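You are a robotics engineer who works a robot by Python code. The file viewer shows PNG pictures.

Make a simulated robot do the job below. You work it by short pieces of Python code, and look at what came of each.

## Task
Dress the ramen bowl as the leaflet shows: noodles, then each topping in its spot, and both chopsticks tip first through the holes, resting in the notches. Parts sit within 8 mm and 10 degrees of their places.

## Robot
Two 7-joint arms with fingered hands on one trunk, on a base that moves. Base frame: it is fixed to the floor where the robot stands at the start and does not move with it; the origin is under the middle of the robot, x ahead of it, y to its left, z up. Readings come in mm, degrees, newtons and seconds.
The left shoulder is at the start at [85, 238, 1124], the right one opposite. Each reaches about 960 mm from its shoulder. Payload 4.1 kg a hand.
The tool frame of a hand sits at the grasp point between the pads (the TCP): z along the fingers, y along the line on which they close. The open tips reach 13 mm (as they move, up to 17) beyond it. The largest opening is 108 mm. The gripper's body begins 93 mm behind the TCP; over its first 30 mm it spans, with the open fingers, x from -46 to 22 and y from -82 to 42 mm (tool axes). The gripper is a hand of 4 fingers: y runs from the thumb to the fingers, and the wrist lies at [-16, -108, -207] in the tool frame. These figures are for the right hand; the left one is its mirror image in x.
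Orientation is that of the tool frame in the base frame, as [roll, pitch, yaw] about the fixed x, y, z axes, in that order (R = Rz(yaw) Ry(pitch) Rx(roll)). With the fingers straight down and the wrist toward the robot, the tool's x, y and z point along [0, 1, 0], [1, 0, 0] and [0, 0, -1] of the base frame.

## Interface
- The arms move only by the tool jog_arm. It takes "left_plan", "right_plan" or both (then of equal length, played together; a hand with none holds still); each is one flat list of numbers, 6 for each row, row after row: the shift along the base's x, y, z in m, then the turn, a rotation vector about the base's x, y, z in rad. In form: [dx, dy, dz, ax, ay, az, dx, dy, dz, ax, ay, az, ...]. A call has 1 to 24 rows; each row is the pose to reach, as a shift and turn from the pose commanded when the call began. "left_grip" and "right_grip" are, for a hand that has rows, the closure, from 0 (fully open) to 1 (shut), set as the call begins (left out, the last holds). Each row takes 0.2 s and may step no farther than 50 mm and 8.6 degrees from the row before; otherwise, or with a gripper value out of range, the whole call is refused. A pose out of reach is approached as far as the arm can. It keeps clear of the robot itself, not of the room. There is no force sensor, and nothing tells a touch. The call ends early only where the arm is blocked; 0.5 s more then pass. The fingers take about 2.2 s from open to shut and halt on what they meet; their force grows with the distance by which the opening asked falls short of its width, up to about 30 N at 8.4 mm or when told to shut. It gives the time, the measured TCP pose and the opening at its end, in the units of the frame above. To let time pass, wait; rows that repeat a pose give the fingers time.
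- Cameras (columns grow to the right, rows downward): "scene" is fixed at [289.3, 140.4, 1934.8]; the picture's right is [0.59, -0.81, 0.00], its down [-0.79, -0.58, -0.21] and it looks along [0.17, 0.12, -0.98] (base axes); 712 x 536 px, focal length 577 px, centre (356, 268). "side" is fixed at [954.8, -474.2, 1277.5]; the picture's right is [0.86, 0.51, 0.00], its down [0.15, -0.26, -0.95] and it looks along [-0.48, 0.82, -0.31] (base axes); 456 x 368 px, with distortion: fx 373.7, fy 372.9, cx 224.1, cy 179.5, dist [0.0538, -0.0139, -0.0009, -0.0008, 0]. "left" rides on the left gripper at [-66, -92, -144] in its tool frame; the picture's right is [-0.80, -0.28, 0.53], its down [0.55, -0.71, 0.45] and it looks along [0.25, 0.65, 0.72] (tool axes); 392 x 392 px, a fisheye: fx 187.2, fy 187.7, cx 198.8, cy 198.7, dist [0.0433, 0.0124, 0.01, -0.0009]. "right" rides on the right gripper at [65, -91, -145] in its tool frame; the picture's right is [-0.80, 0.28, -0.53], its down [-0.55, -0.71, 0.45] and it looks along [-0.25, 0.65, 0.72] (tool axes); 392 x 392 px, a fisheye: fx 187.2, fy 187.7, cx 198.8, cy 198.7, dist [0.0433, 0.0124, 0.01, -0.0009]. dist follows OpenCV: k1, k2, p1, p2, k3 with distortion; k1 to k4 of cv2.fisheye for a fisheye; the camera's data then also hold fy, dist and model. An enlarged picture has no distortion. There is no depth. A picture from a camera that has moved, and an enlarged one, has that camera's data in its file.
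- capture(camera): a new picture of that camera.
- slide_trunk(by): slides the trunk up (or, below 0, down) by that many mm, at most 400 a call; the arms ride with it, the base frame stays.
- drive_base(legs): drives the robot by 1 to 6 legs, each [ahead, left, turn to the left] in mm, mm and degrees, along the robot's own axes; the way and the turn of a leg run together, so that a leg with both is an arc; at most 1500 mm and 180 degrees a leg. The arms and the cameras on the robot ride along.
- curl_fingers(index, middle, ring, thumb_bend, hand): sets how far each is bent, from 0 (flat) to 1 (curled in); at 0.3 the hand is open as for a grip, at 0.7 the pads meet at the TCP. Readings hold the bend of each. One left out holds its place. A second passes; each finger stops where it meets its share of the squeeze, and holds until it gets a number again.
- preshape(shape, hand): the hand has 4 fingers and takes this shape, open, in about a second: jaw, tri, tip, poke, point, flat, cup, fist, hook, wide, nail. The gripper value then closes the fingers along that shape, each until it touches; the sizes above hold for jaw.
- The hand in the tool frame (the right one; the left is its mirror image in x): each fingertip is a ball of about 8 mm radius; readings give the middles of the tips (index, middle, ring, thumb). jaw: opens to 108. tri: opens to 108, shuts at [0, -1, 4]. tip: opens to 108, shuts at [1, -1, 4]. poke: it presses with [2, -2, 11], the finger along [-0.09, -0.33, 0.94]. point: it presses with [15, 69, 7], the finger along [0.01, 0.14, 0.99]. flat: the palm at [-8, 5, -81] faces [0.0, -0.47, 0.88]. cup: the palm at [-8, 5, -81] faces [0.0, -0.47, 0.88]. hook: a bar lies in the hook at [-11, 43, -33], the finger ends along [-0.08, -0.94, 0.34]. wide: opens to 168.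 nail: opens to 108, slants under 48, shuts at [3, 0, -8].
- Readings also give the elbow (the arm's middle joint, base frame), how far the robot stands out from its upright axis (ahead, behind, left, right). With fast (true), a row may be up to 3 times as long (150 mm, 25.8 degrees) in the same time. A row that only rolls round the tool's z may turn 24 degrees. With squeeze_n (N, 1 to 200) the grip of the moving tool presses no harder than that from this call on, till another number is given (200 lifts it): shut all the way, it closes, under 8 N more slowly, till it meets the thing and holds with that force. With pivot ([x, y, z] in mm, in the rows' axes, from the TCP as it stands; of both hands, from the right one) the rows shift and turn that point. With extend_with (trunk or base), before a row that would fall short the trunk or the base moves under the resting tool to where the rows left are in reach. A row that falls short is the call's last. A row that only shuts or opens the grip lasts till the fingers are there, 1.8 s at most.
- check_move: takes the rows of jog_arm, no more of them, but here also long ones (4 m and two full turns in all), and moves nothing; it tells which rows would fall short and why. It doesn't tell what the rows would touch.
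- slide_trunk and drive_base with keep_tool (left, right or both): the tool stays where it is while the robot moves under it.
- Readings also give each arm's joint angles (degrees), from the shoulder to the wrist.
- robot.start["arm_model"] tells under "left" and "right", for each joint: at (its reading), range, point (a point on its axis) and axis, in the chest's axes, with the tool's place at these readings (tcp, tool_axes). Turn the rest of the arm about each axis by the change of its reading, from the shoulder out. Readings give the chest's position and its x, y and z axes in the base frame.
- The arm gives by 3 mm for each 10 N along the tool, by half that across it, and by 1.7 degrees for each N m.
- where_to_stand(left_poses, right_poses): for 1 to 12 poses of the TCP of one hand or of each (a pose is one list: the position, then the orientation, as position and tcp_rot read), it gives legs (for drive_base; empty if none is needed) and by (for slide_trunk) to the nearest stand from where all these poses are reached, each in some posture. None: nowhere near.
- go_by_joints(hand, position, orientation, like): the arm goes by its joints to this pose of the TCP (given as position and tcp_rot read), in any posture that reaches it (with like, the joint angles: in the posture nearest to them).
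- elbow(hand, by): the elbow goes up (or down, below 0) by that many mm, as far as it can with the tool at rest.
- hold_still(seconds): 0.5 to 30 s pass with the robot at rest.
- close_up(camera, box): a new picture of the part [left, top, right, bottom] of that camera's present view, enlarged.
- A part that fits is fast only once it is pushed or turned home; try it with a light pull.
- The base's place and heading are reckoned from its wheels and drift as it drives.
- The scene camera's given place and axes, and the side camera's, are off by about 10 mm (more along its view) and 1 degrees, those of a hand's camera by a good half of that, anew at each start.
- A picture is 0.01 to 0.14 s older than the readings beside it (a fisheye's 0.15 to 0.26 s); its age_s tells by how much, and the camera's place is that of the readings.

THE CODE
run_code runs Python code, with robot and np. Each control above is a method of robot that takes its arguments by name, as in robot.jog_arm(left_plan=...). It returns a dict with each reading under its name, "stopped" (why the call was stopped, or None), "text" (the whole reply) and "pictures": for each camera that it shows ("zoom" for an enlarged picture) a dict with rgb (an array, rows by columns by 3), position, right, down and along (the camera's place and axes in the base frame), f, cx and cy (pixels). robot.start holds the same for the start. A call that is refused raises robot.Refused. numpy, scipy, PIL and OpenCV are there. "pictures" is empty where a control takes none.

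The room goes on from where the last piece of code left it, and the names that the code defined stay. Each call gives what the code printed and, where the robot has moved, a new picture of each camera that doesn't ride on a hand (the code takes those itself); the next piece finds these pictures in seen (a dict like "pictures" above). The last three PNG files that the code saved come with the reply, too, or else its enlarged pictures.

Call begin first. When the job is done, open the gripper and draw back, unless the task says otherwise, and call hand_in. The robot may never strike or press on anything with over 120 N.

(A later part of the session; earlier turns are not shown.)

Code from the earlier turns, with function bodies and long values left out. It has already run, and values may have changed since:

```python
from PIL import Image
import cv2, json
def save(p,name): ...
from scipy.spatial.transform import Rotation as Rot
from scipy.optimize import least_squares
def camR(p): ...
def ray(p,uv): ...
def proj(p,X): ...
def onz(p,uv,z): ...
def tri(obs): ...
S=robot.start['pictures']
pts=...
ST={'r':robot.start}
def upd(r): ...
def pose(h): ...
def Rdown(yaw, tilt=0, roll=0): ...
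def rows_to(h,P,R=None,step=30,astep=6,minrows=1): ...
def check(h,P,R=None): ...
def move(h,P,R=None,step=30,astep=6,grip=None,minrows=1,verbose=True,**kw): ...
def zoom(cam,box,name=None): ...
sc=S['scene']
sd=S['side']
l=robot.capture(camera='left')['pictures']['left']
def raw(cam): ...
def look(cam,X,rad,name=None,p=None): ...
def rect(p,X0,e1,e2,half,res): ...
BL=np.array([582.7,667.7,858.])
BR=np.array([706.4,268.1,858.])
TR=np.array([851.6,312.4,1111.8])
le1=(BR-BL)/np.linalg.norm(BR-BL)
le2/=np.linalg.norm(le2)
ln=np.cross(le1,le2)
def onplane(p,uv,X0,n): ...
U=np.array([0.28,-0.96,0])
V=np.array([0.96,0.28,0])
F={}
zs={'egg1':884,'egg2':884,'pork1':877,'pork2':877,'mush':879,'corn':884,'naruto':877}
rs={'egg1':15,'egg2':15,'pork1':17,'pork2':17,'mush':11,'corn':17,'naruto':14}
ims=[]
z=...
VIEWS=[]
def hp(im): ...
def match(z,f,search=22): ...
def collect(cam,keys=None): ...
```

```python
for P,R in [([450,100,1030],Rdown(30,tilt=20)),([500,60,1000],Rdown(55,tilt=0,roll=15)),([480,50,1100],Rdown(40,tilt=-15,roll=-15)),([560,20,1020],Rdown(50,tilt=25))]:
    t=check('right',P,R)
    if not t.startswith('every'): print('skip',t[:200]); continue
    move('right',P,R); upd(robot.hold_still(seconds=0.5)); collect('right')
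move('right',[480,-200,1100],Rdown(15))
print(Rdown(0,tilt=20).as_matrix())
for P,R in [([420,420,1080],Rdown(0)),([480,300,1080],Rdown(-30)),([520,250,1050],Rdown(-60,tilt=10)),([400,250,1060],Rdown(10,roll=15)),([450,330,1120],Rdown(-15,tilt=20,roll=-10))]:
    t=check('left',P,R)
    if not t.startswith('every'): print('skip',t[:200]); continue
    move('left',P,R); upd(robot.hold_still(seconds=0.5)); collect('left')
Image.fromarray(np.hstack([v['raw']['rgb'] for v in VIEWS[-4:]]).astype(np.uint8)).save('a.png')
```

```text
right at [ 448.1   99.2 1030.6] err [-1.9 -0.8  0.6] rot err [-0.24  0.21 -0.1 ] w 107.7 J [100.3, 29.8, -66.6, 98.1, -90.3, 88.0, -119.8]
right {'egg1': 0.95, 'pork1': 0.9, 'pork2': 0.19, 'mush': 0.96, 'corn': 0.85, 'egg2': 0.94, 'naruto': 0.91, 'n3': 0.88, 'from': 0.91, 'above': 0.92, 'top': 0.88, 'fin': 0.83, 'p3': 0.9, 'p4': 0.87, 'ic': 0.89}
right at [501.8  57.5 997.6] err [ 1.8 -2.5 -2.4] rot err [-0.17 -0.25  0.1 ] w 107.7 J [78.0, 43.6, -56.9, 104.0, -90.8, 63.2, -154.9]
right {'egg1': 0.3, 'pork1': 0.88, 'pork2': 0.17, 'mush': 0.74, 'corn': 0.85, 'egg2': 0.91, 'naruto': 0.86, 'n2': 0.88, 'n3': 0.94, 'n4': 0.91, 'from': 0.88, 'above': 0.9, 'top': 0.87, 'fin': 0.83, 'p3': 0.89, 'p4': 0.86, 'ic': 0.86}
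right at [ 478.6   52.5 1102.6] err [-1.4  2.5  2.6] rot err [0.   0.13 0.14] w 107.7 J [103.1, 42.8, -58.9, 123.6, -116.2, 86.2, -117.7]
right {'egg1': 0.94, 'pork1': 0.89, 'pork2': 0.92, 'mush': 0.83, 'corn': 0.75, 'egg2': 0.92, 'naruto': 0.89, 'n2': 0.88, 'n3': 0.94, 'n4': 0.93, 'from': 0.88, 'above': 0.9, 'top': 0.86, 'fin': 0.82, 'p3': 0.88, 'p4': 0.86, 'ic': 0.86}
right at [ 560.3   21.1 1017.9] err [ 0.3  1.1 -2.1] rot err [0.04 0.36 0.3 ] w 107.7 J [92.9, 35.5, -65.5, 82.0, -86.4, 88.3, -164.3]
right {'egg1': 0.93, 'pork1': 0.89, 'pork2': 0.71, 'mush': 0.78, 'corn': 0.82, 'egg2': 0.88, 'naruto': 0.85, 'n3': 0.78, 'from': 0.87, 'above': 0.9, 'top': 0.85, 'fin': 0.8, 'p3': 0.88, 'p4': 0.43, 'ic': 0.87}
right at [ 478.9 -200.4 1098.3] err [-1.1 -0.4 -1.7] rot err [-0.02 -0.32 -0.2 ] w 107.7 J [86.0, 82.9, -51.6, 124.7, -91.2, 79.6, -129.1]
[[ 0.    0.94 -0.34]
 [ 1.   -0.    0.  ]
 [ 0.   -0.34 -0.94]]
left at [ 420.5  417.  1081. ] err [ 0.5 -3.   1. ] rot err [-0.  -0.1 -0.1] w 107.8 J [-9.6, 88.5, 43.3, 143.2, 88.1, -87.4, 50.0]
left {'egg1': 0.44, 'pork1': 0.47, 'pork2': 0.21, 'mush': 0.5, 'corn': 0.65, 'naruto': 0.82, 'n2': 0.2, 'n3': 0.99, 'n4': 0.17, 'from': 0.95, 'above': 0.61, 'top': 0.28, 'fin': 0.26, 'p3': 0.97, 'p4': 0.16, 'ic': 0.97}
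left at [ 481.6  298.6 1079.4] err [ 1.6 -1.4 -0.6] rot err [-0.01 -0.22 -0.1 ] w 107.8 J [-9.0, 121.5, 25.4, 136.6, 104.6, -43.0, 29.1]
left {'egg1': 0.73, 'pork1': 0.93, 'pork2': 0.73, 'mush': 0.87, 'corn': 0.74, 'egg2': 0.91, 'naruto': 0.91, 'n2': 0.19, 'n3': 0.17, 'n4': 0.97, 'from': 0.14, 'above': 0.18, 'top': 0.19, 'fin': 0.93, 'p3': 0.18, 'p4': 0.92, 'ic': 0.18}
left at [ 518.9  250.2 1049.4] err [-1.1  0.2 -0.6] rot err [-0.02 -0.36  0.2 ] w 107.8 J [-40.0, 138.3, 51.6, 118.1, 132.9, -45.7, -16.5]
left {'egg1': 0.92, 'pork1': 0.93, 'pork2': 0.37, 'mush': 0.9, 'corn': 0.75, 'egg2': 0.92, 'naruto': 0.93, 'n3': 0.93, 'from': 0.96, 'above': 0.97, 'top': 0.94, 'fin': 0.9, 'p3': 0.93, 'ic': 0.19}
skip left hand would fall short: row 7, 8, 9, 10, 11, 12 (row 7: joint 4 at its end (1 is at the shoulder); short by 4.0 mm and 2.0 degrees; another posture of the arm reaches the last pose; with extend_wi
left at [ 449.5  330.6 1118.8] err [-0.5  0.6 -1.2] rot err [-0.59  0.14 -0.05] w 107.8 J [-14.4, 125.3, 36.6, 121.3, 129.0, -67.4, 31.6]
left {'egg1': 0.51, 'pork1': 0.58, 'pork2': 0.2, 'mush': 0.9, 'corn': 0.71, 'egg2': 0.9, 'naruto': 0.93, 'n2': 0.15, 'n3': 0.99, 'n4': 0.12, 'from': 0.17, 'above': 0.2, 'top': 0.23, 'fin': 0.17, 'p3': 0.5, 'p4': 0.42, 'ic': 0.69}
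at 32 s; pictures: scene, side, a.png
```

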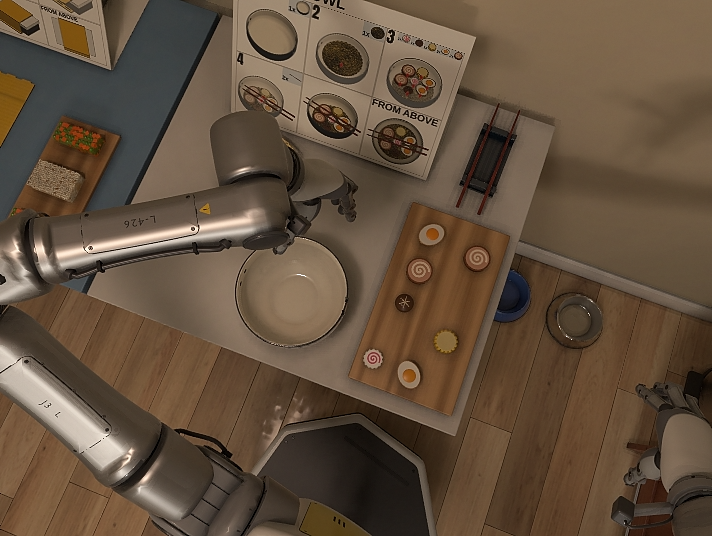

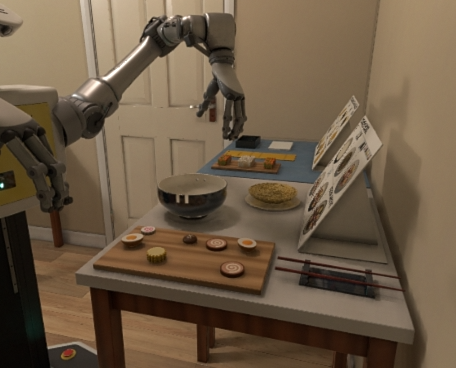

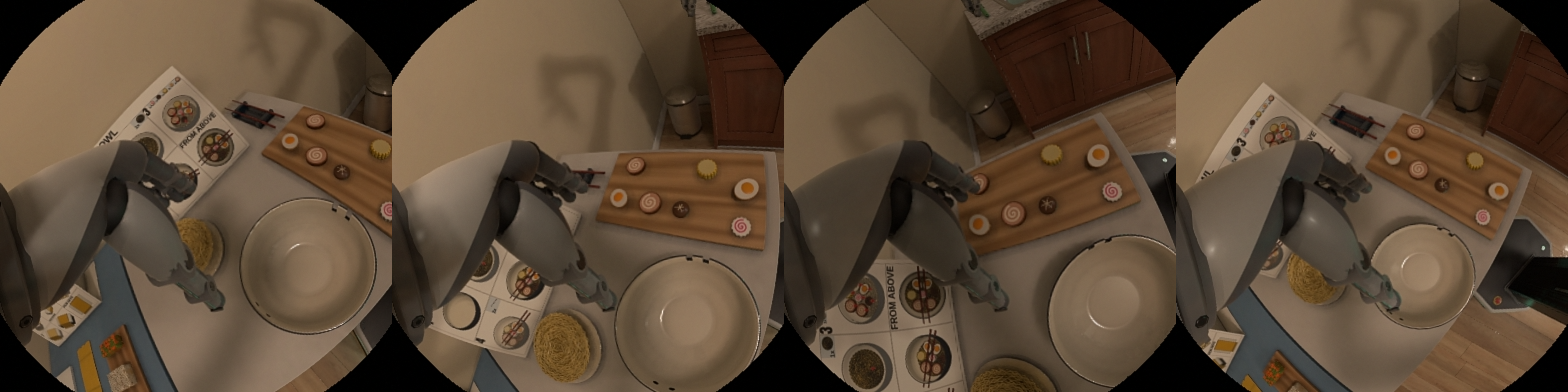

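```python
CAL={c:np.zeros(6) for c in('scene','side','left','right')}
def cor(p,cam=None,cal=None,extra=None):
    cam=cam or p['cam']; c=(cal or CAL)[cam]; M=camR(p)
    if extra is not None: c=c+extra
    q=dict(p); q['position']=p['position']+c[3:]@M
    M2=Rot.from_rotvec(np.radians(c[:3])).as_matrix()@M
    q['right'],q['down'],q['along']=M2; q['cam']=cam; q['corrected']=True
    return q
def dcam(z,uv): return camR(z)@ray(z,uv)[0]
for k,f in F.items():
    f.setdefault('Xs',f['X'].copy()); f['uvs']=proj(f['zs'],f['Xs'])[0]
def BA(thr=0.7,sig=0.0008,sp=0.6,sr=0.12):
    keys=list(F); cams=['scene','side','left','right']
    obs=[]
    for vi,v in enumerate(VIEWS):
        for k,(z,uv,s) in v['obs'].items():
            if s>thr: obs.append((vi,keys.index(k),dcam(z,uv)))
    base=[(v['raw']['position'],camR(v['raw']),cams.index(v['cam'])) for v in VIEWS]+[(sc['position'],camR(sc),0)]
    for k,f in F.items(): obs.append((len(VIEWS),keys.index(k),dcam(f['zs'],f['uvs'])))
    nv=len(base); vi=np.array([o[0] for o in obs]);ki=np.array([o[1] for o in obs]);D=np.array([o[2] for o in obs])
    ci=np.array([b[2] for b in base]);P0=np.array([b[0] for b in base]);M0=np.array([b[1] for b in base]); mov=(ci>=2)[:,None]
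    def res(x,full=False):
        cal=x[:24].reshape(4,6); e=x[24:24+nv*6].reshape(nv,6); X=x[24+nv*6:].reshape(-1,3)
        c=cal[ci]+e*mov
        P=P0+np.einsum('ni,nij->nj',c[:,3:],M0); M=Rot.from_rotvec(np.radians(c[:,:3])).as_matrix()@M0
        d=np.einsum('nij,nj->ni',M[vi],X[ki]-P[vi]); d/=np.linalg.norm(d,axis=1)[:,None]
        r=(d-D)
        if full: return r
        r=r/sig; n=np.linalg.norm(r,axis=1,keepdims=True); r=r/(1+(n/2)**2)**0.35
        return np.r_[r.ravel(),(e/np.array([sr]*3+[sp]*3)).ravel(),(cal/np.array([[1,1,1,12,12,15]]*2+[[.6,.6,.6,6,6,6]]*2)).ravel()]
    x0=np.r_[np.concatenate([CAL[c] for c in cams]),np.zeros(nv*6),np.concatenate([F[k]['X'] for k in keys])]
    s=least_squares(res,x0,x_scale='jac',max_nfev=80)
    x=s.x; cov=np.linalg.pinv(s.jac.T@s.jac); sd_=np.sqrt(np.diag(cov))
    for i,c in enumerate(cams): CAL[c]=x[i*6:i*6+6]; print(c,CAL[c],'sd',sd_[i*6:i*6+6])
    for i,k in enumerate(keys): F[k]['X']=x[24+nv*6+3*i:24+nv*6+3*i+3]
    r=np.linalg.norm(res(x,True),axis=1)*1000; print('n',len(r),'median mrad',np.median(r),'p90',np.percentile(r,90),'max',r.max())
    e=x[24:24+nv*6].reshape(nv,6); print('view rms',e[:-1].std(0))
    for v,ee in zip(VIEWS,e): v['e']=ee
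def rematch():
    for v in VIEWS:
        for k,(z,uv,s) in list(v['obs'].items()):
            uv,s,ab=match(cor(z,v['cam']),F[k],search=8); v['obs'][k]=(z,uv,s)
BA(0.8)
collect_side={}
for k in ['egg1','pork1','pork2','corn','egg2','naruto','mush']:
    z=look('side',F[k]['X'],50); uv,s,ab=match(z,F[k],search=40); collect_side[k]=(z,uv,s); print(k,round(float(s),2),np.round(ab,1))
rematch(); BA(0.72)
for k,f in F.items(): print(k,f['X'])
```

```text
scene [-0.9  -0.2  -0.42 -2.57 -1.8   5.56] sd [0.35 0.23 0.12 4.21 6.64 2.9 ]
side [-0.  0.  0.  0. -0. -0.] sd [ 1.  1.  1. 12. 12. 15.]
left [-0.26 -0.82 -0.62 -1.04  3.34  6.71] sd [0.11 0.13 0.12 0.98 0.84 1.08]
right [ 0.05  0.13 -0.27  6.23  0.01 -6.25] sd [0.11 0.1  0.11 0.74 0.78 0.97]
n 157 median mrad 0.16858276468427372 p90 0.4098601066773697 max 0.8183627270432312
view rms [0.05 0.07 0.04 0.46 0.31 0.2 ]
egg1 0.94 [-7.8 -2.9]
pork1 0.97 [-9.1 -3.5]
pork2 0.97 [-7.4 -3.1]
corn 0.54 [-13.   -6.4]
egg2 0.9 [-10.   -4.8]
naruto 0.84 [-10.3  -4.7]
mush 0.57 [-9.6 -4.2]
scene [-0.92 -0.18 -0.41 -2.13 -1.57  5.93] sd [0.34 0.23 0.12 4.14 6.37 2.6 ]
side [ 0.  0.  0.  0. -0.  0.] sd [ 1.  1.  1. 12. 12. 15.]
left [-0.27 -0.81 -0.63 -1.07  3.35  7.  ] sd [0.1  0.11 0.11 0.87 0.77 1.01]
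right [ 0.08  0.12 -0.27  6.14 -0.21 -6.38] sd [0.1  0.1  0.1  0.71 0.72 0.91]
n 194 median mrad 0.14207886528156052 p90 0.35061750168729316 max 1.033464740020275
view rms [0.05 0.07 0.04 0.47 0.34 0.21]
egg1 [620.78 202.93 883.11]
pork1 [553.14 185.16 872.9 ]
pork2 [634.55 108.32 873.1 ]
mush [483.97 172.17 878.9 ]
corn [469.4   69.67 880.52]
egg2 [380.03  89.87 882.66]
naruto [367.88 159.53 872.44]
n2 [ 765.31  569.06 1075.39]
n3 [ 803.33  439.45 1080.01]
n4 [668.58 678.75 962.96]
from [744.38 403.1  965.45]
above [766.11 329.81 968.25]
top [724.88 358.23 912.54]
fin [694.47 486.48 919.52]
p3 [ 786.83  374.96 1023.62]
p4 [649.57 625.31 907.08]
ic [ 829.75  350.07 1084.17]
at 32 s; pictures: 297_zoom.png, 298_zoom.png, 299_zoom.png
```

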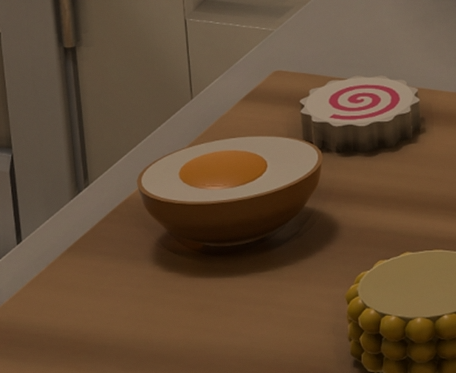

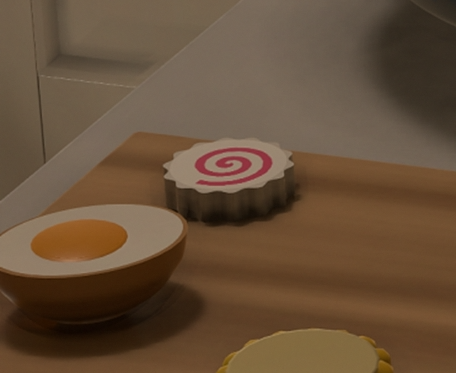

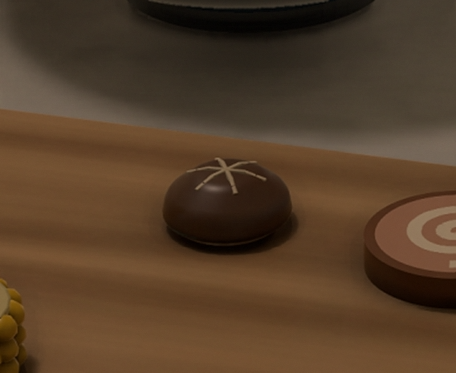

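```python
VIEWS.append(dict(cam='side',tcp=None,raw=sd,obs={k:v for k,v in collect_side.items()}))
BA(0.72)
for k in ['from','above','top','fin','p3','n3','ic','n2','p4','n4']:
    z=look('side',F[k]['X'],50); uv,s,ab=match(cor(z),F[k],search=20); VIEWS[-1]['obs'][k]=(z,uv,s); print(k,round(float(s),2),np.round(ab,1))
BA(0.72)
LP=np.array([F[k]['X'] for k in ['n2','n3','n4','from','above','top','fin','p3','p4','ic']]); c0=LP.mean(0)
ln=np.linalg.svd(LP-c0)[2][2]; ln*=np.sign(ln[2]); print('plane resid',(LP-c0)@ln,'n',ln)
le1=np.cross([0,0,1],ln); le1/=np.linalg.norm(le1); le1*=np.sign(le1@U); le2=np.cross(ln,le1); print(le1,le2)
zt=cor(look('scene',F['top']['X'],62))
im=rect(zt,F['top']['X'],le1,le2,(70,60),0.1)
Image.fromarray(np.clip(im.astype(float)*1.7,0,255).astype(np.uint8)).save('a.png'); print(im.shape)
```

```text
scene [-0.92 -0.18 -0.41 -2.13 -1.59  6.01] sd [0.34 0.23 0.12 4.14 6.37 2.59]
side [ 0.14 -0.01  0.23  0.44  1.22 -4.85] sd [0.41 0.36 0.25 5.59 6.18 4.16]
left [-0.26 -0.81 -0.63 -1.05  3.35  7.01] sd [0.1  0.11 0.11 0.87 0.77 1.01]
right [ 0.08  0.12 -0.27  6.12 -0.22 -6.36] sd [0.1  0.1  0.1  0.71 0.72 0.9 ]
n 199 median mrad 0.13853577964961933 p90 0.34883979439771323 max 1.031797732924725
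view rms [0.05 0.06 0.04 0.46 0.32 0.2 ]
from 0.48 [0.5 0.3]
above 0.45 [-0.2 -0.1]
top 0.63 [0.7 0.4]
fin 0.65 [1.6 0.5]
p3 0.53 [0.1 0.1]
n3 0.74 [-0.5 -0.1]
ic 0.5 [-18.2   0.7]
n2 0.69 [ 0.5 -0.1]
p4 0.64 [1.9 0.6]
n4 0.68 [2.4 0.3]
scene [-0.92 -0.18 -0.41 -2.13 -1.58  6.01] sd [0.34 0.23 0.12 4.14 6.37 2.58]
side [ 0.15 -0.02  0.22  0.39  1.07 -4.92] sd [0.36 0.24 0.14 3.71 5.64 2.6 ]
left [-0.26 -0.81 -0.63 -1.06  3.35  7.01] sd [0.1  0.11 0.11 0.87 0.77 1.01]
right [ 0.08  0.12 -0.27  6.12 -0.22 -6.37] sd [0.1  0.1  0.1  0.71 0.72 0.9 ]
n 200 median mrad 0.1388878781828239 p90 0.34751192597753733 max 1.0312799849304999
view rms [0.05 0.06 0.04 0.46 0.32 0.2 ]
plane resid [ 0.08 -0.12 -0.04  0.08 -0.14  0.06  0.01  0.03 -0.02  0.05] n [-0.84 -0.23  0.5 ]
[ 0.26 -0.97  0.  ] [0.48 0.13 0.87]
(1201, 1401, 3)
at 32 s; pictures: a.png
```

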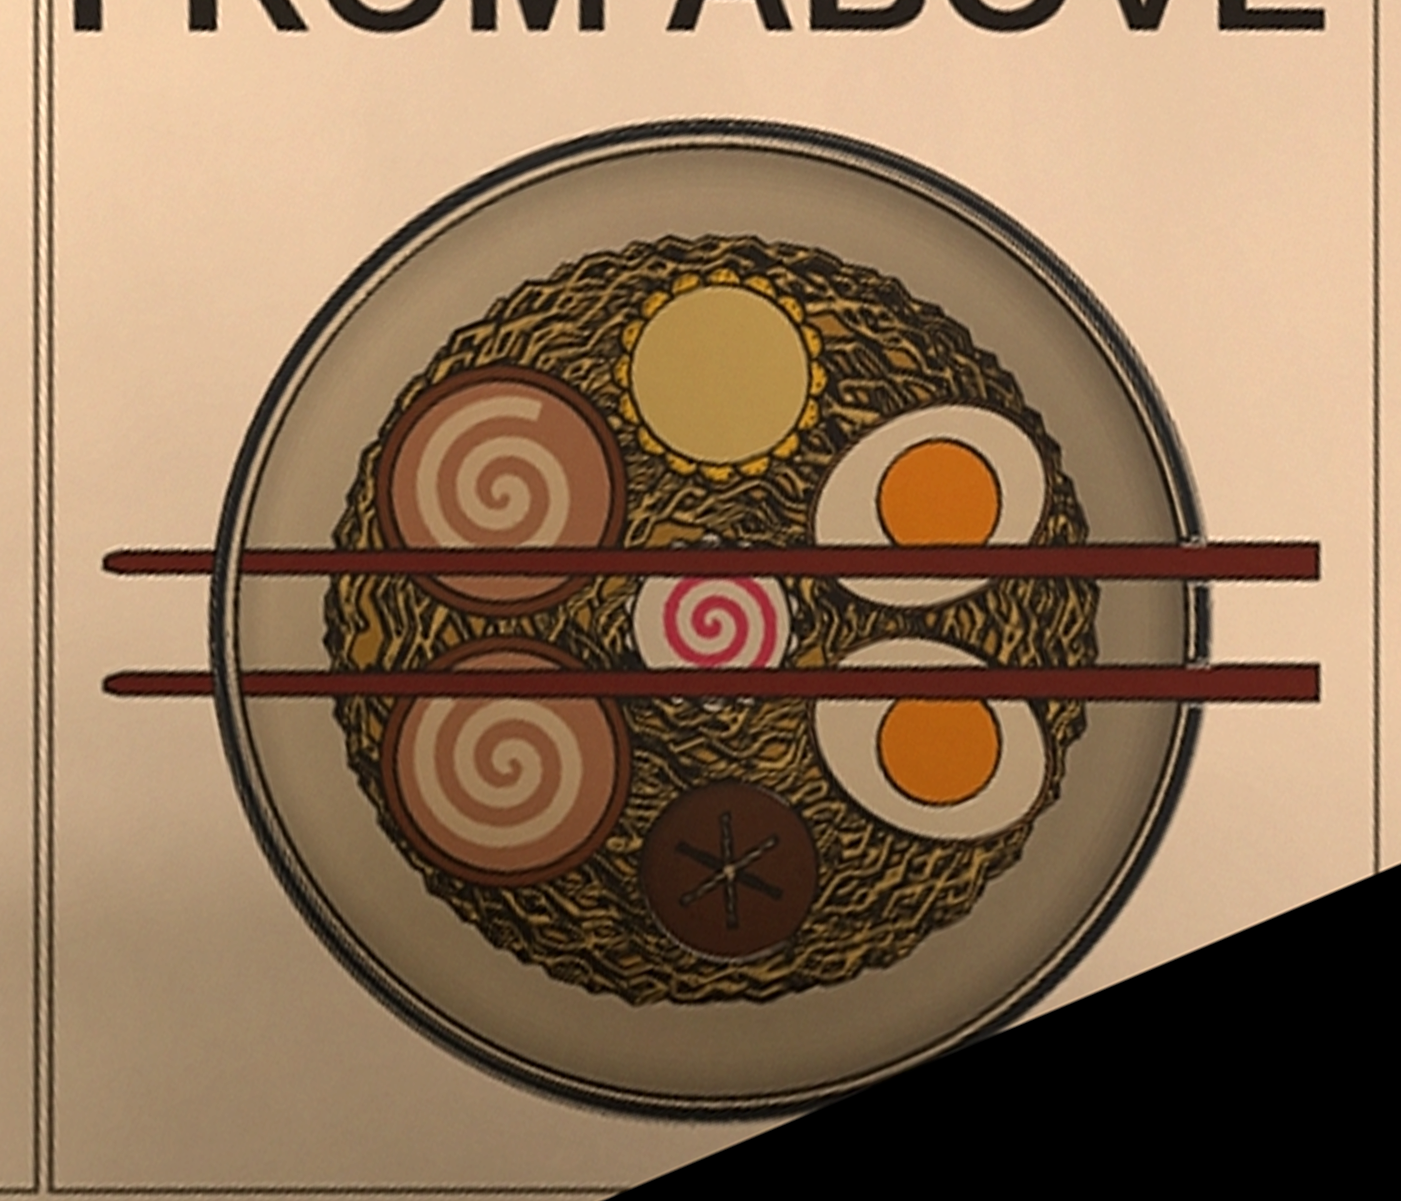

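```python
LEAF=im.copy()
U=le1.copy(); V=np.cross([0,0,1],U); Zv=np.array([0,0,1.]); print('U',U,'yaw V',np.degrees(np.arctan2(V[1],V[0])))
def L(cam,X,rad,name=None): 
    p=raw(cam) if cam in('left','right') else S[cam]
    z=look(cam,X,rad,p=cor(p,cam)); z=cor(z,cam)
    if name: save(z,name)
    return z
def bright(im,g=1.6): return np.clip(np.asarray(im).astype(float)*g,0,255).astype(np.uint8)
def show(ims,name='a.png',g=1.5,h=None):
    ims=[np.asarray(i['rgb'] if isinstance(i,dict) else i).astype(np.uint8) for i in ims]
    h=h or max(i.shape[0] for i in ims)
    ims=[cv2.resize(i,(int(round(i.shape[1]*h/i.shape[0])),h),interpolation=cv2.INTER_CUBIC) for i in ims]
    Image.fromarray(bright(np.hstack(ims),g)).save(name)
move('left',[420,560,1130],Rdown(0)); upd(robot.hold_still(seconds=0.5))
B0=np.array([371,340,938.]);N0=np.array([532,548,886.])
zb_s=L('scene',B0,115);zb_d=L('side',B0-[0,0,35],115);zb_l=L('left',B0,115)
zn_s=L('scene',N0,90);zn_d=L('side',N0-[0,0,12],90);zn_l=L('left',N0,90)
show([zb_d,zn_d],'a.png',h=736); show([zb_s,zb_l],'b.png',h=784); show([zn_s,zn_l],'c.png',h=784)
```

```text
U [ 0.26 -0.97  0.  ] yaw V 15.111994322768526
left at [ 418.6  557.7 1130.5] err [-1.4 -2.3  0.5] rot err [ 0.  -0.   0.1] w 107.8 J [-7.8, 83.4, 52.5, 121.6, 91.2, -98.3, 25.2]
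at 35 s; pictures: scene, side, a.png, b.png, c.png
```

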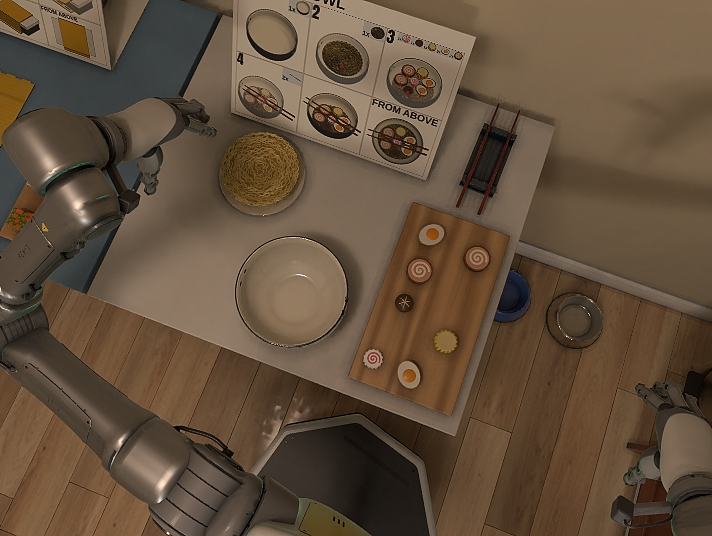

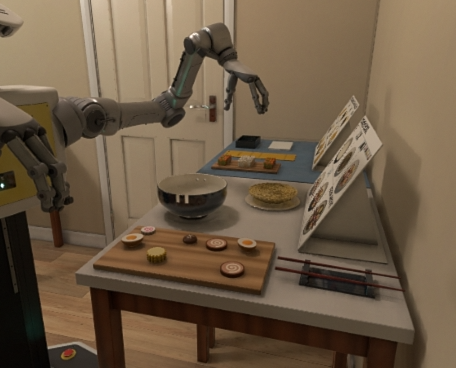

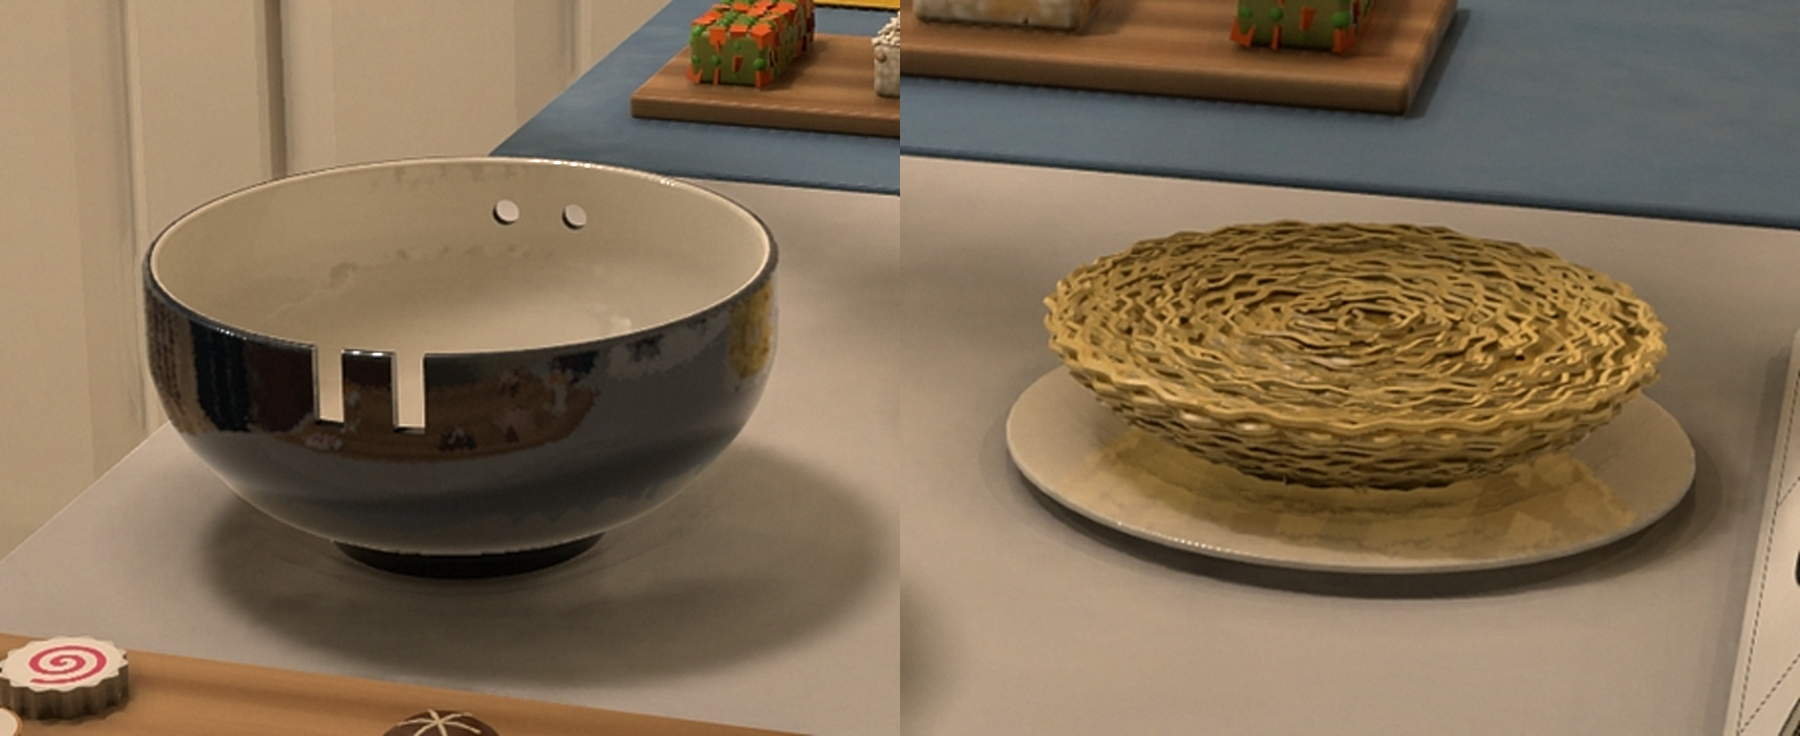

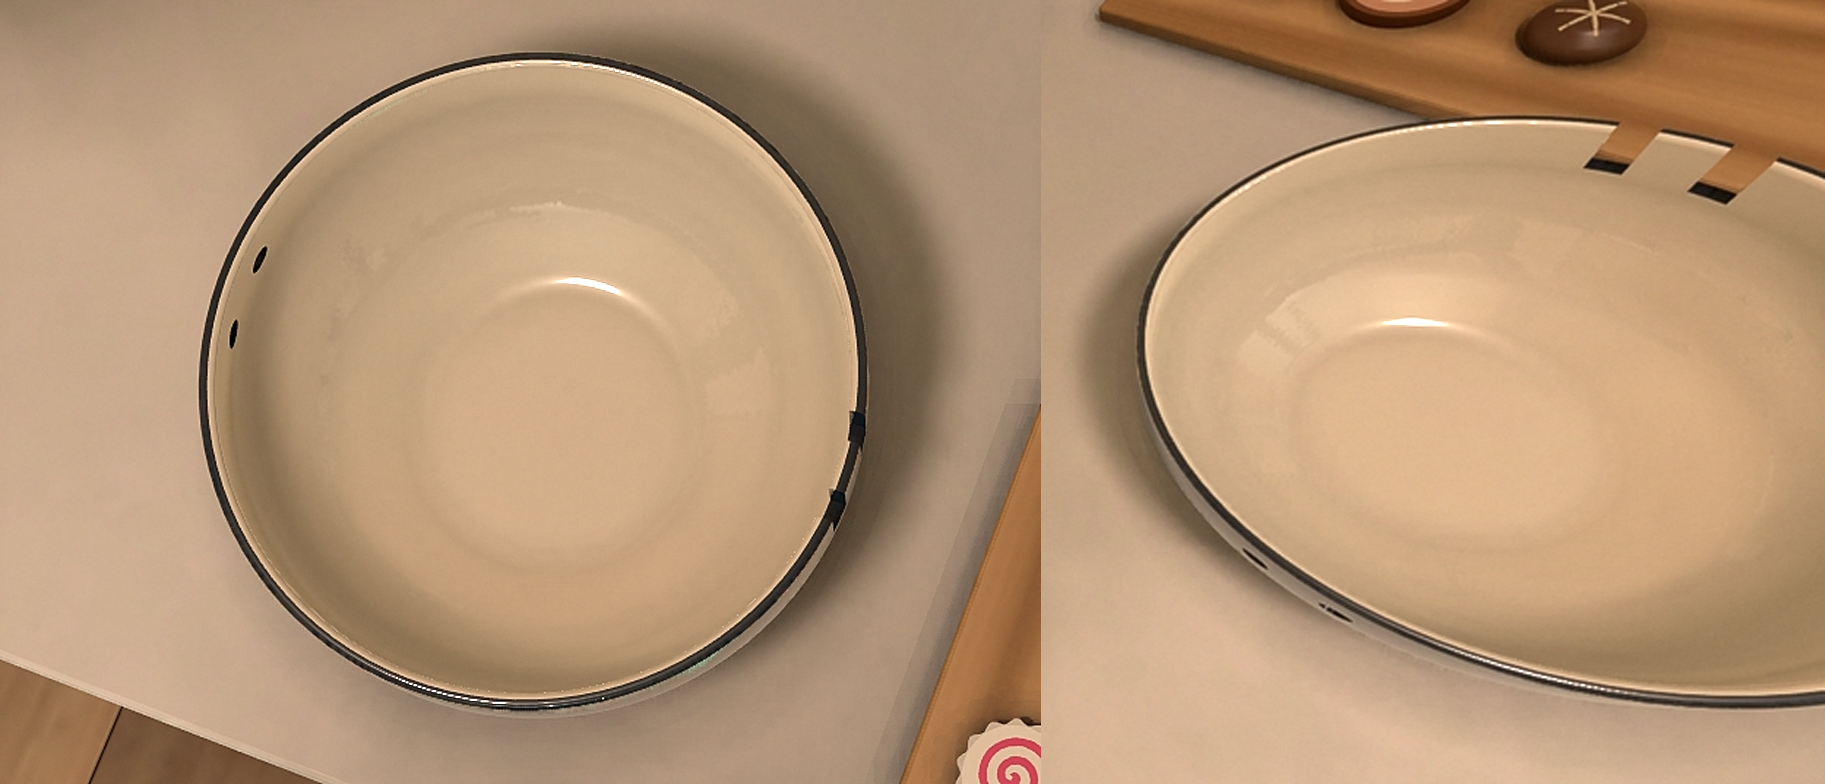

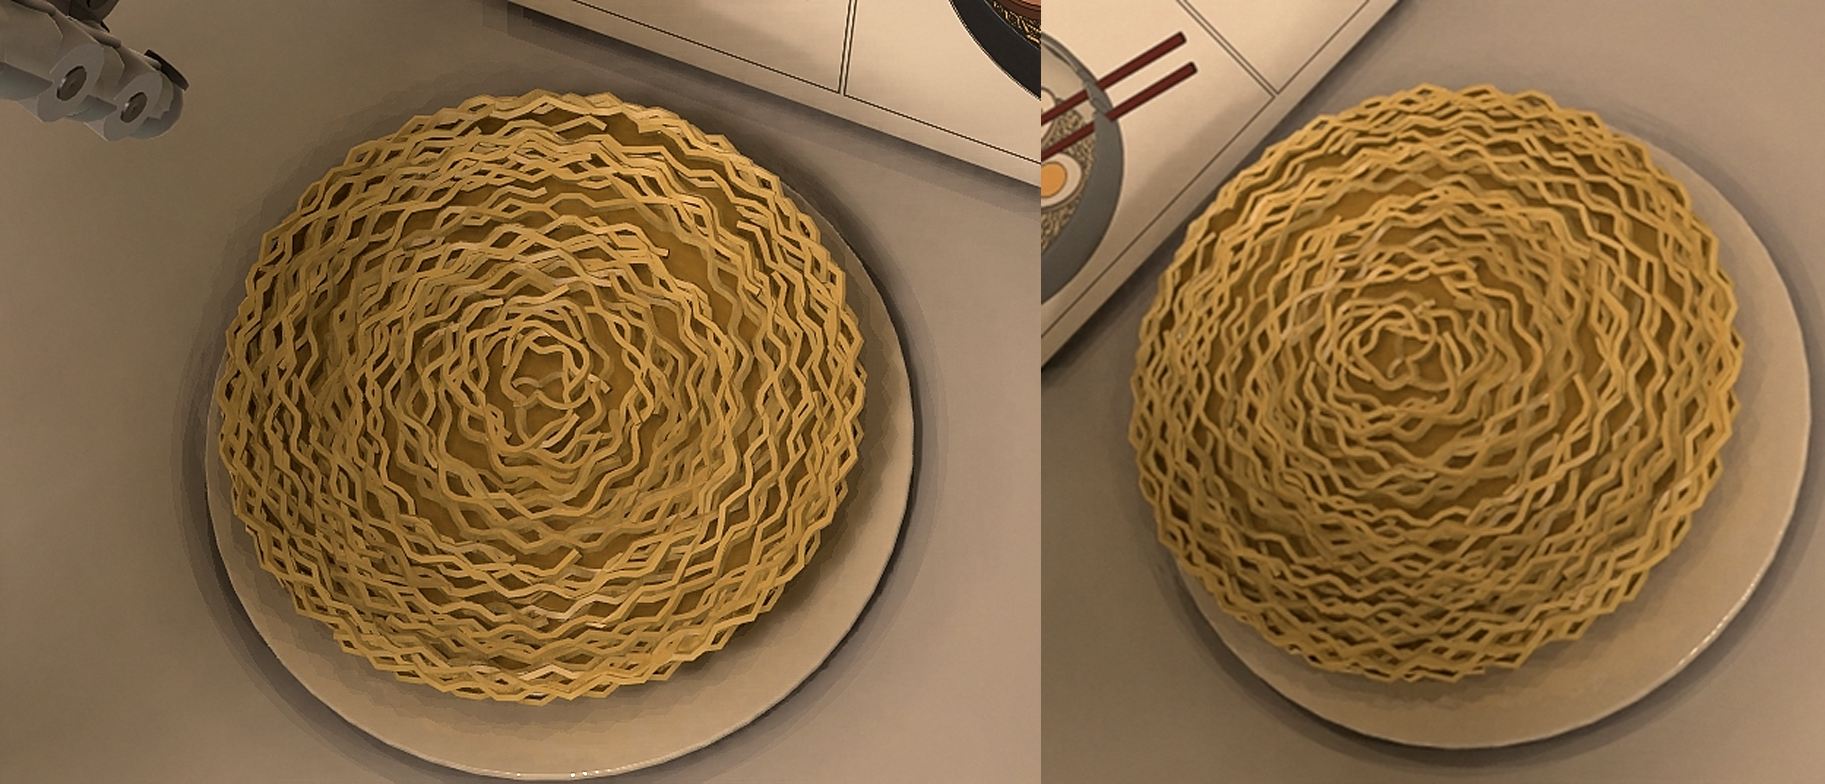

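```python
def P_(z,uv,h,x0=0):
    s=h/z['rgb'].shape[0]; uv=np.array(uv,float); return (uv-[x0,0]+0.5)/s-0.5
def fitcirc(sets,x0,fixz=None,fixr=None):
    def res(x):
        out=[];t=np.linspace(0,2*np.pi,1440)
        z_=fixz if fixz is not None else x[2]; r_=fixr if fixr is not None else x[3]
        for z,uv in sets:
            d=ray(z,uv); C=np.c_[x[0]+r_*np.cos(t),x[1]+r_*np.sin(t),np.full_like(t,z_)]-z['position']
            for dd in d:
                e=C-np.outer(C@dd,dd); n=np.linalg.norm(e,axis=1); i=np.argmin(n)
                tg=C[(i+1)%1440]-C[i-1]; nn=np.cross(tg,dd); nn/=np.linalg.norm(nn); out.append(e[i]@nn)
        return np.array(out)
    s=least_squares(res,x0,diff_step=1e-4); print('circ',s.x,'rms',np.sqrt(np.mean(s.fun**2))); return s.x
def circ(c,r,n=90): 
    t=np.linspace(0,2*np.pi,n); return np.c_[c[0]+r*np.cos(t),c[1]+r*np.sin(t),np.full(n,c[2])]
def ov(z,curves,k=2,col=(0,255,0),dots=False):
    im=cv2.resize(np.asarray(z['rgb']).astype(np.uint8),None,fx=k,fy=k,interpolation=cv2.INTER_CUBIC)
    for c in curves:
        uv=(proj(z,c)+0.5)*k-0.5
        if len(uv)==1 or dots:
            for u in uv: cv2.circle(im,tuple(int(round(a)) for a in u),2,col,-1)
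        else: cv2.polylines(im,[np.round(uv*16).astype(np.int32)],False,col,1,cv2.LINE_AA,4)
    return im
bowl=fitcirc([(zb_s,P_(zb_s,[(540,56),(203,385),(863,375),(530,706),(302,615),(760,618),(300,158),(760,140)],784)),
 (zb_l,P_(zb_l,[(1520,119),(1142,330),(1750,698),(1300,158),(1300,581),(1500,666)],784,1041)),
 (zb_d,P_(zb_d,[(470,158),(149,262),(774,247),(460,353),(250,337),(650,327),(300,177),(650,173)],736))],[371,340,938,95])
nood=fitcirc([(zn_s,P_(zn_s,[(540,93),(220,400),(864,390),(540,702),(305,600),(770,607),(310,185),(775,178)],784)),
 (zn_l,P_(zn_l,[(1440,88),(1132,390),(1742,370),(1440,680),(1220,185),(1660,168),(1230,600),(1650,580)],784,1041)),
 (zn_d,P_(zn_d,[(1350,223),(1047,320),(1665,335),(1350,435)],736,900))],[532,548,886,72])
H1,r1=tri([(zb_s,P_(zb_s,(234,334),784)),(zb_d,P_(zb_d,(506,212),736))]);H2,r2=tri([(zb_s,P_(zb_s,(260,259),784)),(zb_d,P_(zb_d,(574,216),736))])
print('holes',H1,r1,H2,r2)
N1,r1=tri([(zb_s,P_(zb_s,(837,497),784)),(zb_d,P_(zb_d,(329,423),736)),(zb_l,P_(zb_l,(1712,193),784,1041))])
N2,r2=tri([(zb_s,P_(zb_s,(857,419),784)),(zb_d,P_(zb_d,(409,429),736)),(zb_l,P_(zb_l,(1607,166),784,1041))])
print('notches',N1,r1,N2,r2)
d=(N1+N2-H1-H2)/2; print('axis yaw',np.degrees(np.arctan2(d[1],d[0])),np.linalg.norm(d), (N1+N2+H1+H2)/4)
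cs=[circ(bowl[:3],bowl[3]),circ(nood[:3],nood[3]),[H1],[H2],[N1],[N2]]
show([ov(zb_d,cs),ov(zn_d,cs)],'a.png');show([ov(zb_s,cs),ov(zb_l,cs)],'b.png',h=784)
```

```text
circ [374.53 341.29 941.23  97.07] rms 1.0018193018923258
circ [534.33 545.51 886.07  75.61] rms 1.294852813709201
holes [333.73 424.85 923.36] [0.03 0.03] [356.38 432.64 923.6 ] [0.17 0.17]
notches [395.92 247.54 919.03] [4.47 2.48 2.39] [418.5  255.89 919.33] [4.7  2.74 2.19]
axis yaw -70.65482485791684 187.677067971487 [376.13 340.23 921.33]
at 35 s; pictures: a.png, b.png
```

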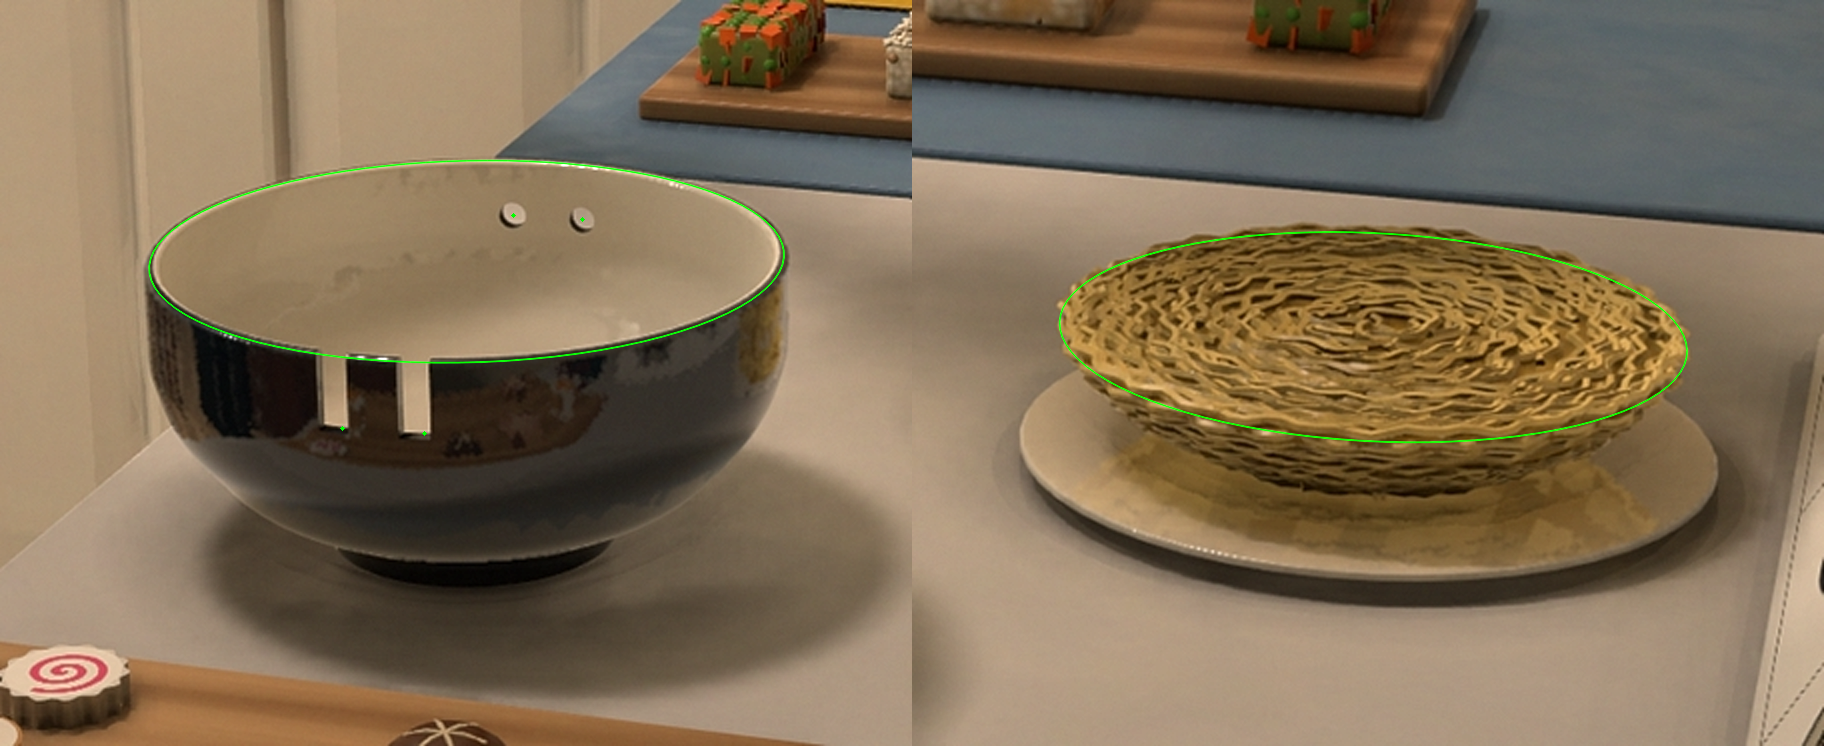

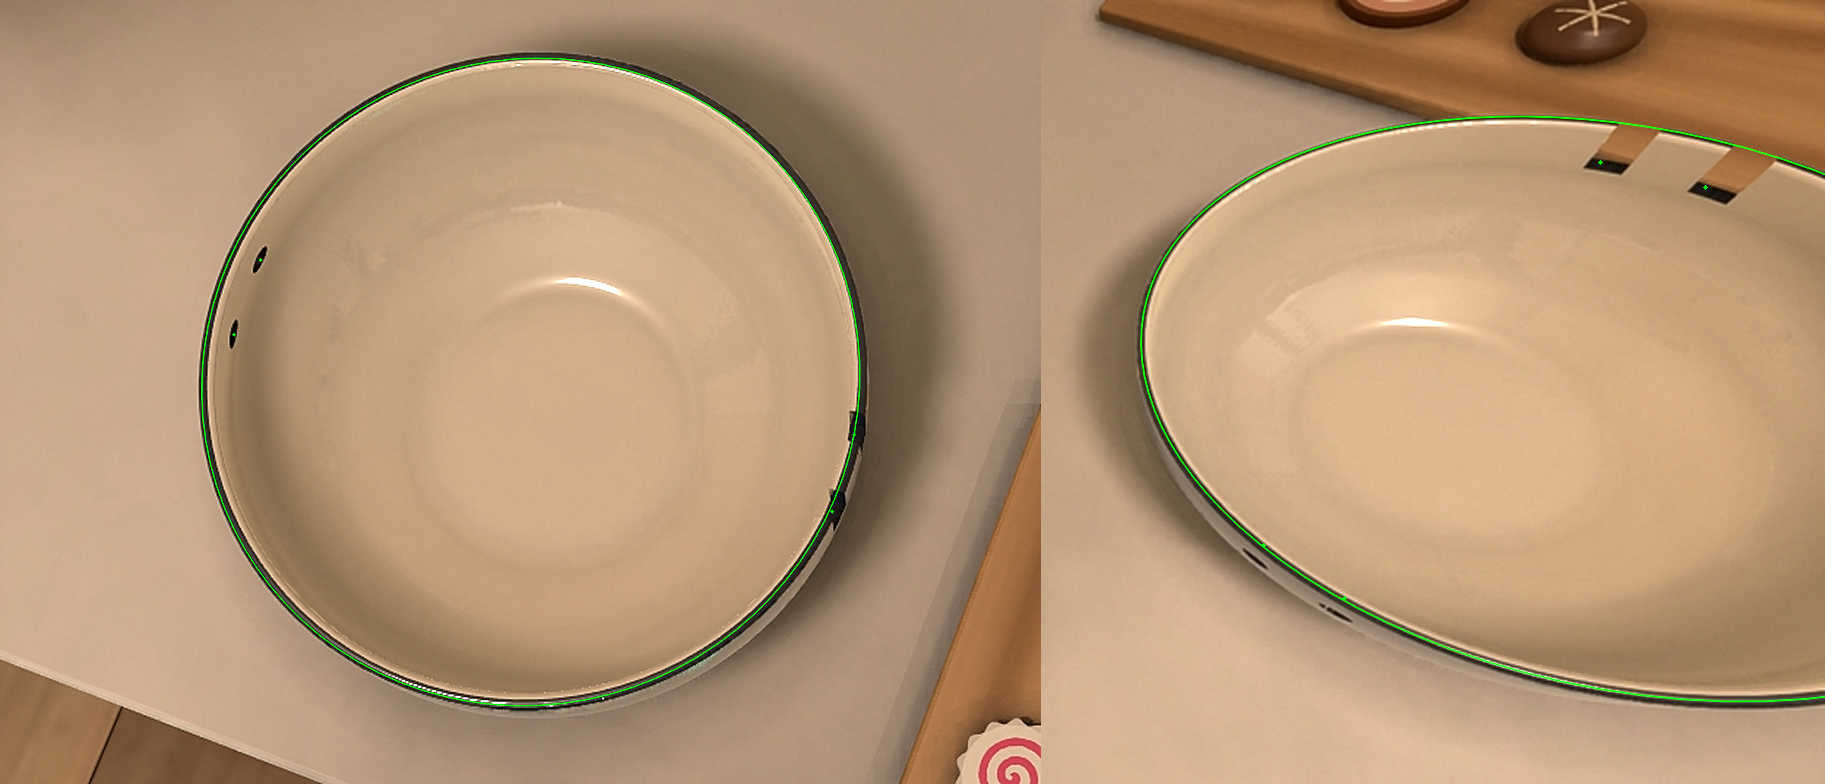

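```python
move('right',[560,-60,1080],Rdown(35))
def grip(h,g,rows=2,**kw):
    r=upd(robot.jog_arm(**{h+'_plan':[0.]*6*rows,h+'_grip':float(g)},**kw)); return r
def tips(h): 
    r=ST['r']; return np.array(r[h+'_fingertips'])
def info(h):
    r=ST['r']; print(h,r[h+'_shape'],'w',r[h+'_width'],'bend',r[h+'_bend'],'tips',r[h+'_fingertips'])
ims=[]
for shp,gs in [('wide',[0,0.1,0.2]),('tip',[0,0.55,0.9]),('nail',[0,0.55,0.9]),('tri',[0.55,0.9])]:
    upd(robot.preshape(shape=shp,hand='right'))
    for i,g in enumerate(gs):
        grip('right',g); print(g,end=' ');info('right')
        if (shp=='wide' and i==1) or (shp in('tip','nail') and i>0) or (shp=='tri' and i==0):
            p,R=pose('right'); ims.append(L('side',p+[0,0,40],105)['rgb'])
Image.fromarray(bright(np.vstack([np.hstack(ims[:3]),np.hstack(ims[3:6])]))).save('a.png')
```

```text
right at [ 560.4  -59.8 1081.1] err [0.4 0.2 1.1] rot err [0.13 0.34 0.  ] w 107.7 J [88.5, 58.3, -56.6, 106.4, -95.2, 74.6, -144.7]
0 right wide w 166.5 bend [0.12, 0.14, 0.11, 0.0] tips [[8.3, 90.7, -18.5], [-9.5, 90.9, -19.2], [-28.4, 92.0, -24.0], [-9.8, -89.9, -16.6]]
0.1 right wide w 150.5 bend [0.19, 0.19, 0.17, 0.0] tips [[8.0, 81.8, -11.2], [-10.1, 82.8, -10.4], [-27.8, 83.9, -14.6], [-9.6, -80.9, -9.7]]
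0.2 right wide w 133.7 bend [0.24, 0.24, 0.22, 0.0] tips [[8.4, 73.4, -4.1], [-10.1, 74.5, -2.6], [-26.6, 74.6, -8.2], [-9.2, -74.2, -5.2]]
0 right tip w 108.1 bend [0.3, 0.93, 0.95, 0.3] tips [[0.4, 61.0, 2.9], [-10.0, -4.6, -51.2], [-27.0, -7.3, -60.2], [-6.9, -61.2, 1.8]]
0.55 right tip w 47.9 bend [0.52, 0.93, 0.95, 0.52] tips [[-0.8, 31.9, 4.5], [-8.3, -4.2, -51.0], [-27.0, -7.3, -60.2], [-2.7, -33.3, 3.5]]
0.9 right tip w 10.8 bend [0.67, 0.93, 0.95, 0.66] tips [[1.6, 12.1, 3.7], [-8.3, -4.2, -51.0], [-27.0, -7.3, -60.2], [-0.4, -13.2, 3.2]]
0 right nail w 104.7 bend [0.3, 0.93, 0.95, 0.31] tips [[-0.3, 60.6, 2.6], [-8.3, -4.2, -51.0], [-27.0, -7.3, -60.2], [-7.0, -61.0, 3.0]]
0.55 right nail w 49.2 bend [0.57, 0.93, 0.95, 0.29] tips [[-0.2, 31.7, -7.4], [-8.5, -4.6, -50.8], [-26.6, -8.0, -59.0], [-2.0, -33.4, -8.0]]
0.9 right nail w 9.9 bend [0.72, 0.93, 0.95, 0.29] tips [[2.6, 13.0, -6.8], [-9.3, -4.1, -50.9], [-26.6, -8.0, -59.0], [1.0, -14.4, -8.7]]
0.55 right tri w 48.7 bend [0.52, 0.52, 0.95, 0.51] tips [[8.7, 31.8, 3.5], [-9.8, 31.4, 4.5], [-27.7, -8.1, -60.2], [-3.5, -31.6, 3.0]]
0.9 right tri w 10.0 bend [0.66, 0.66, 0.95, 0.66] tips [[8.8, 12.5, 4.5], [-8.8, 13.7, 4.4], [-27.7, -8.1, -60.2], [-1.0, -13.5, 3.7]]
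at 56 s; pictures: scene, side, a.png
```

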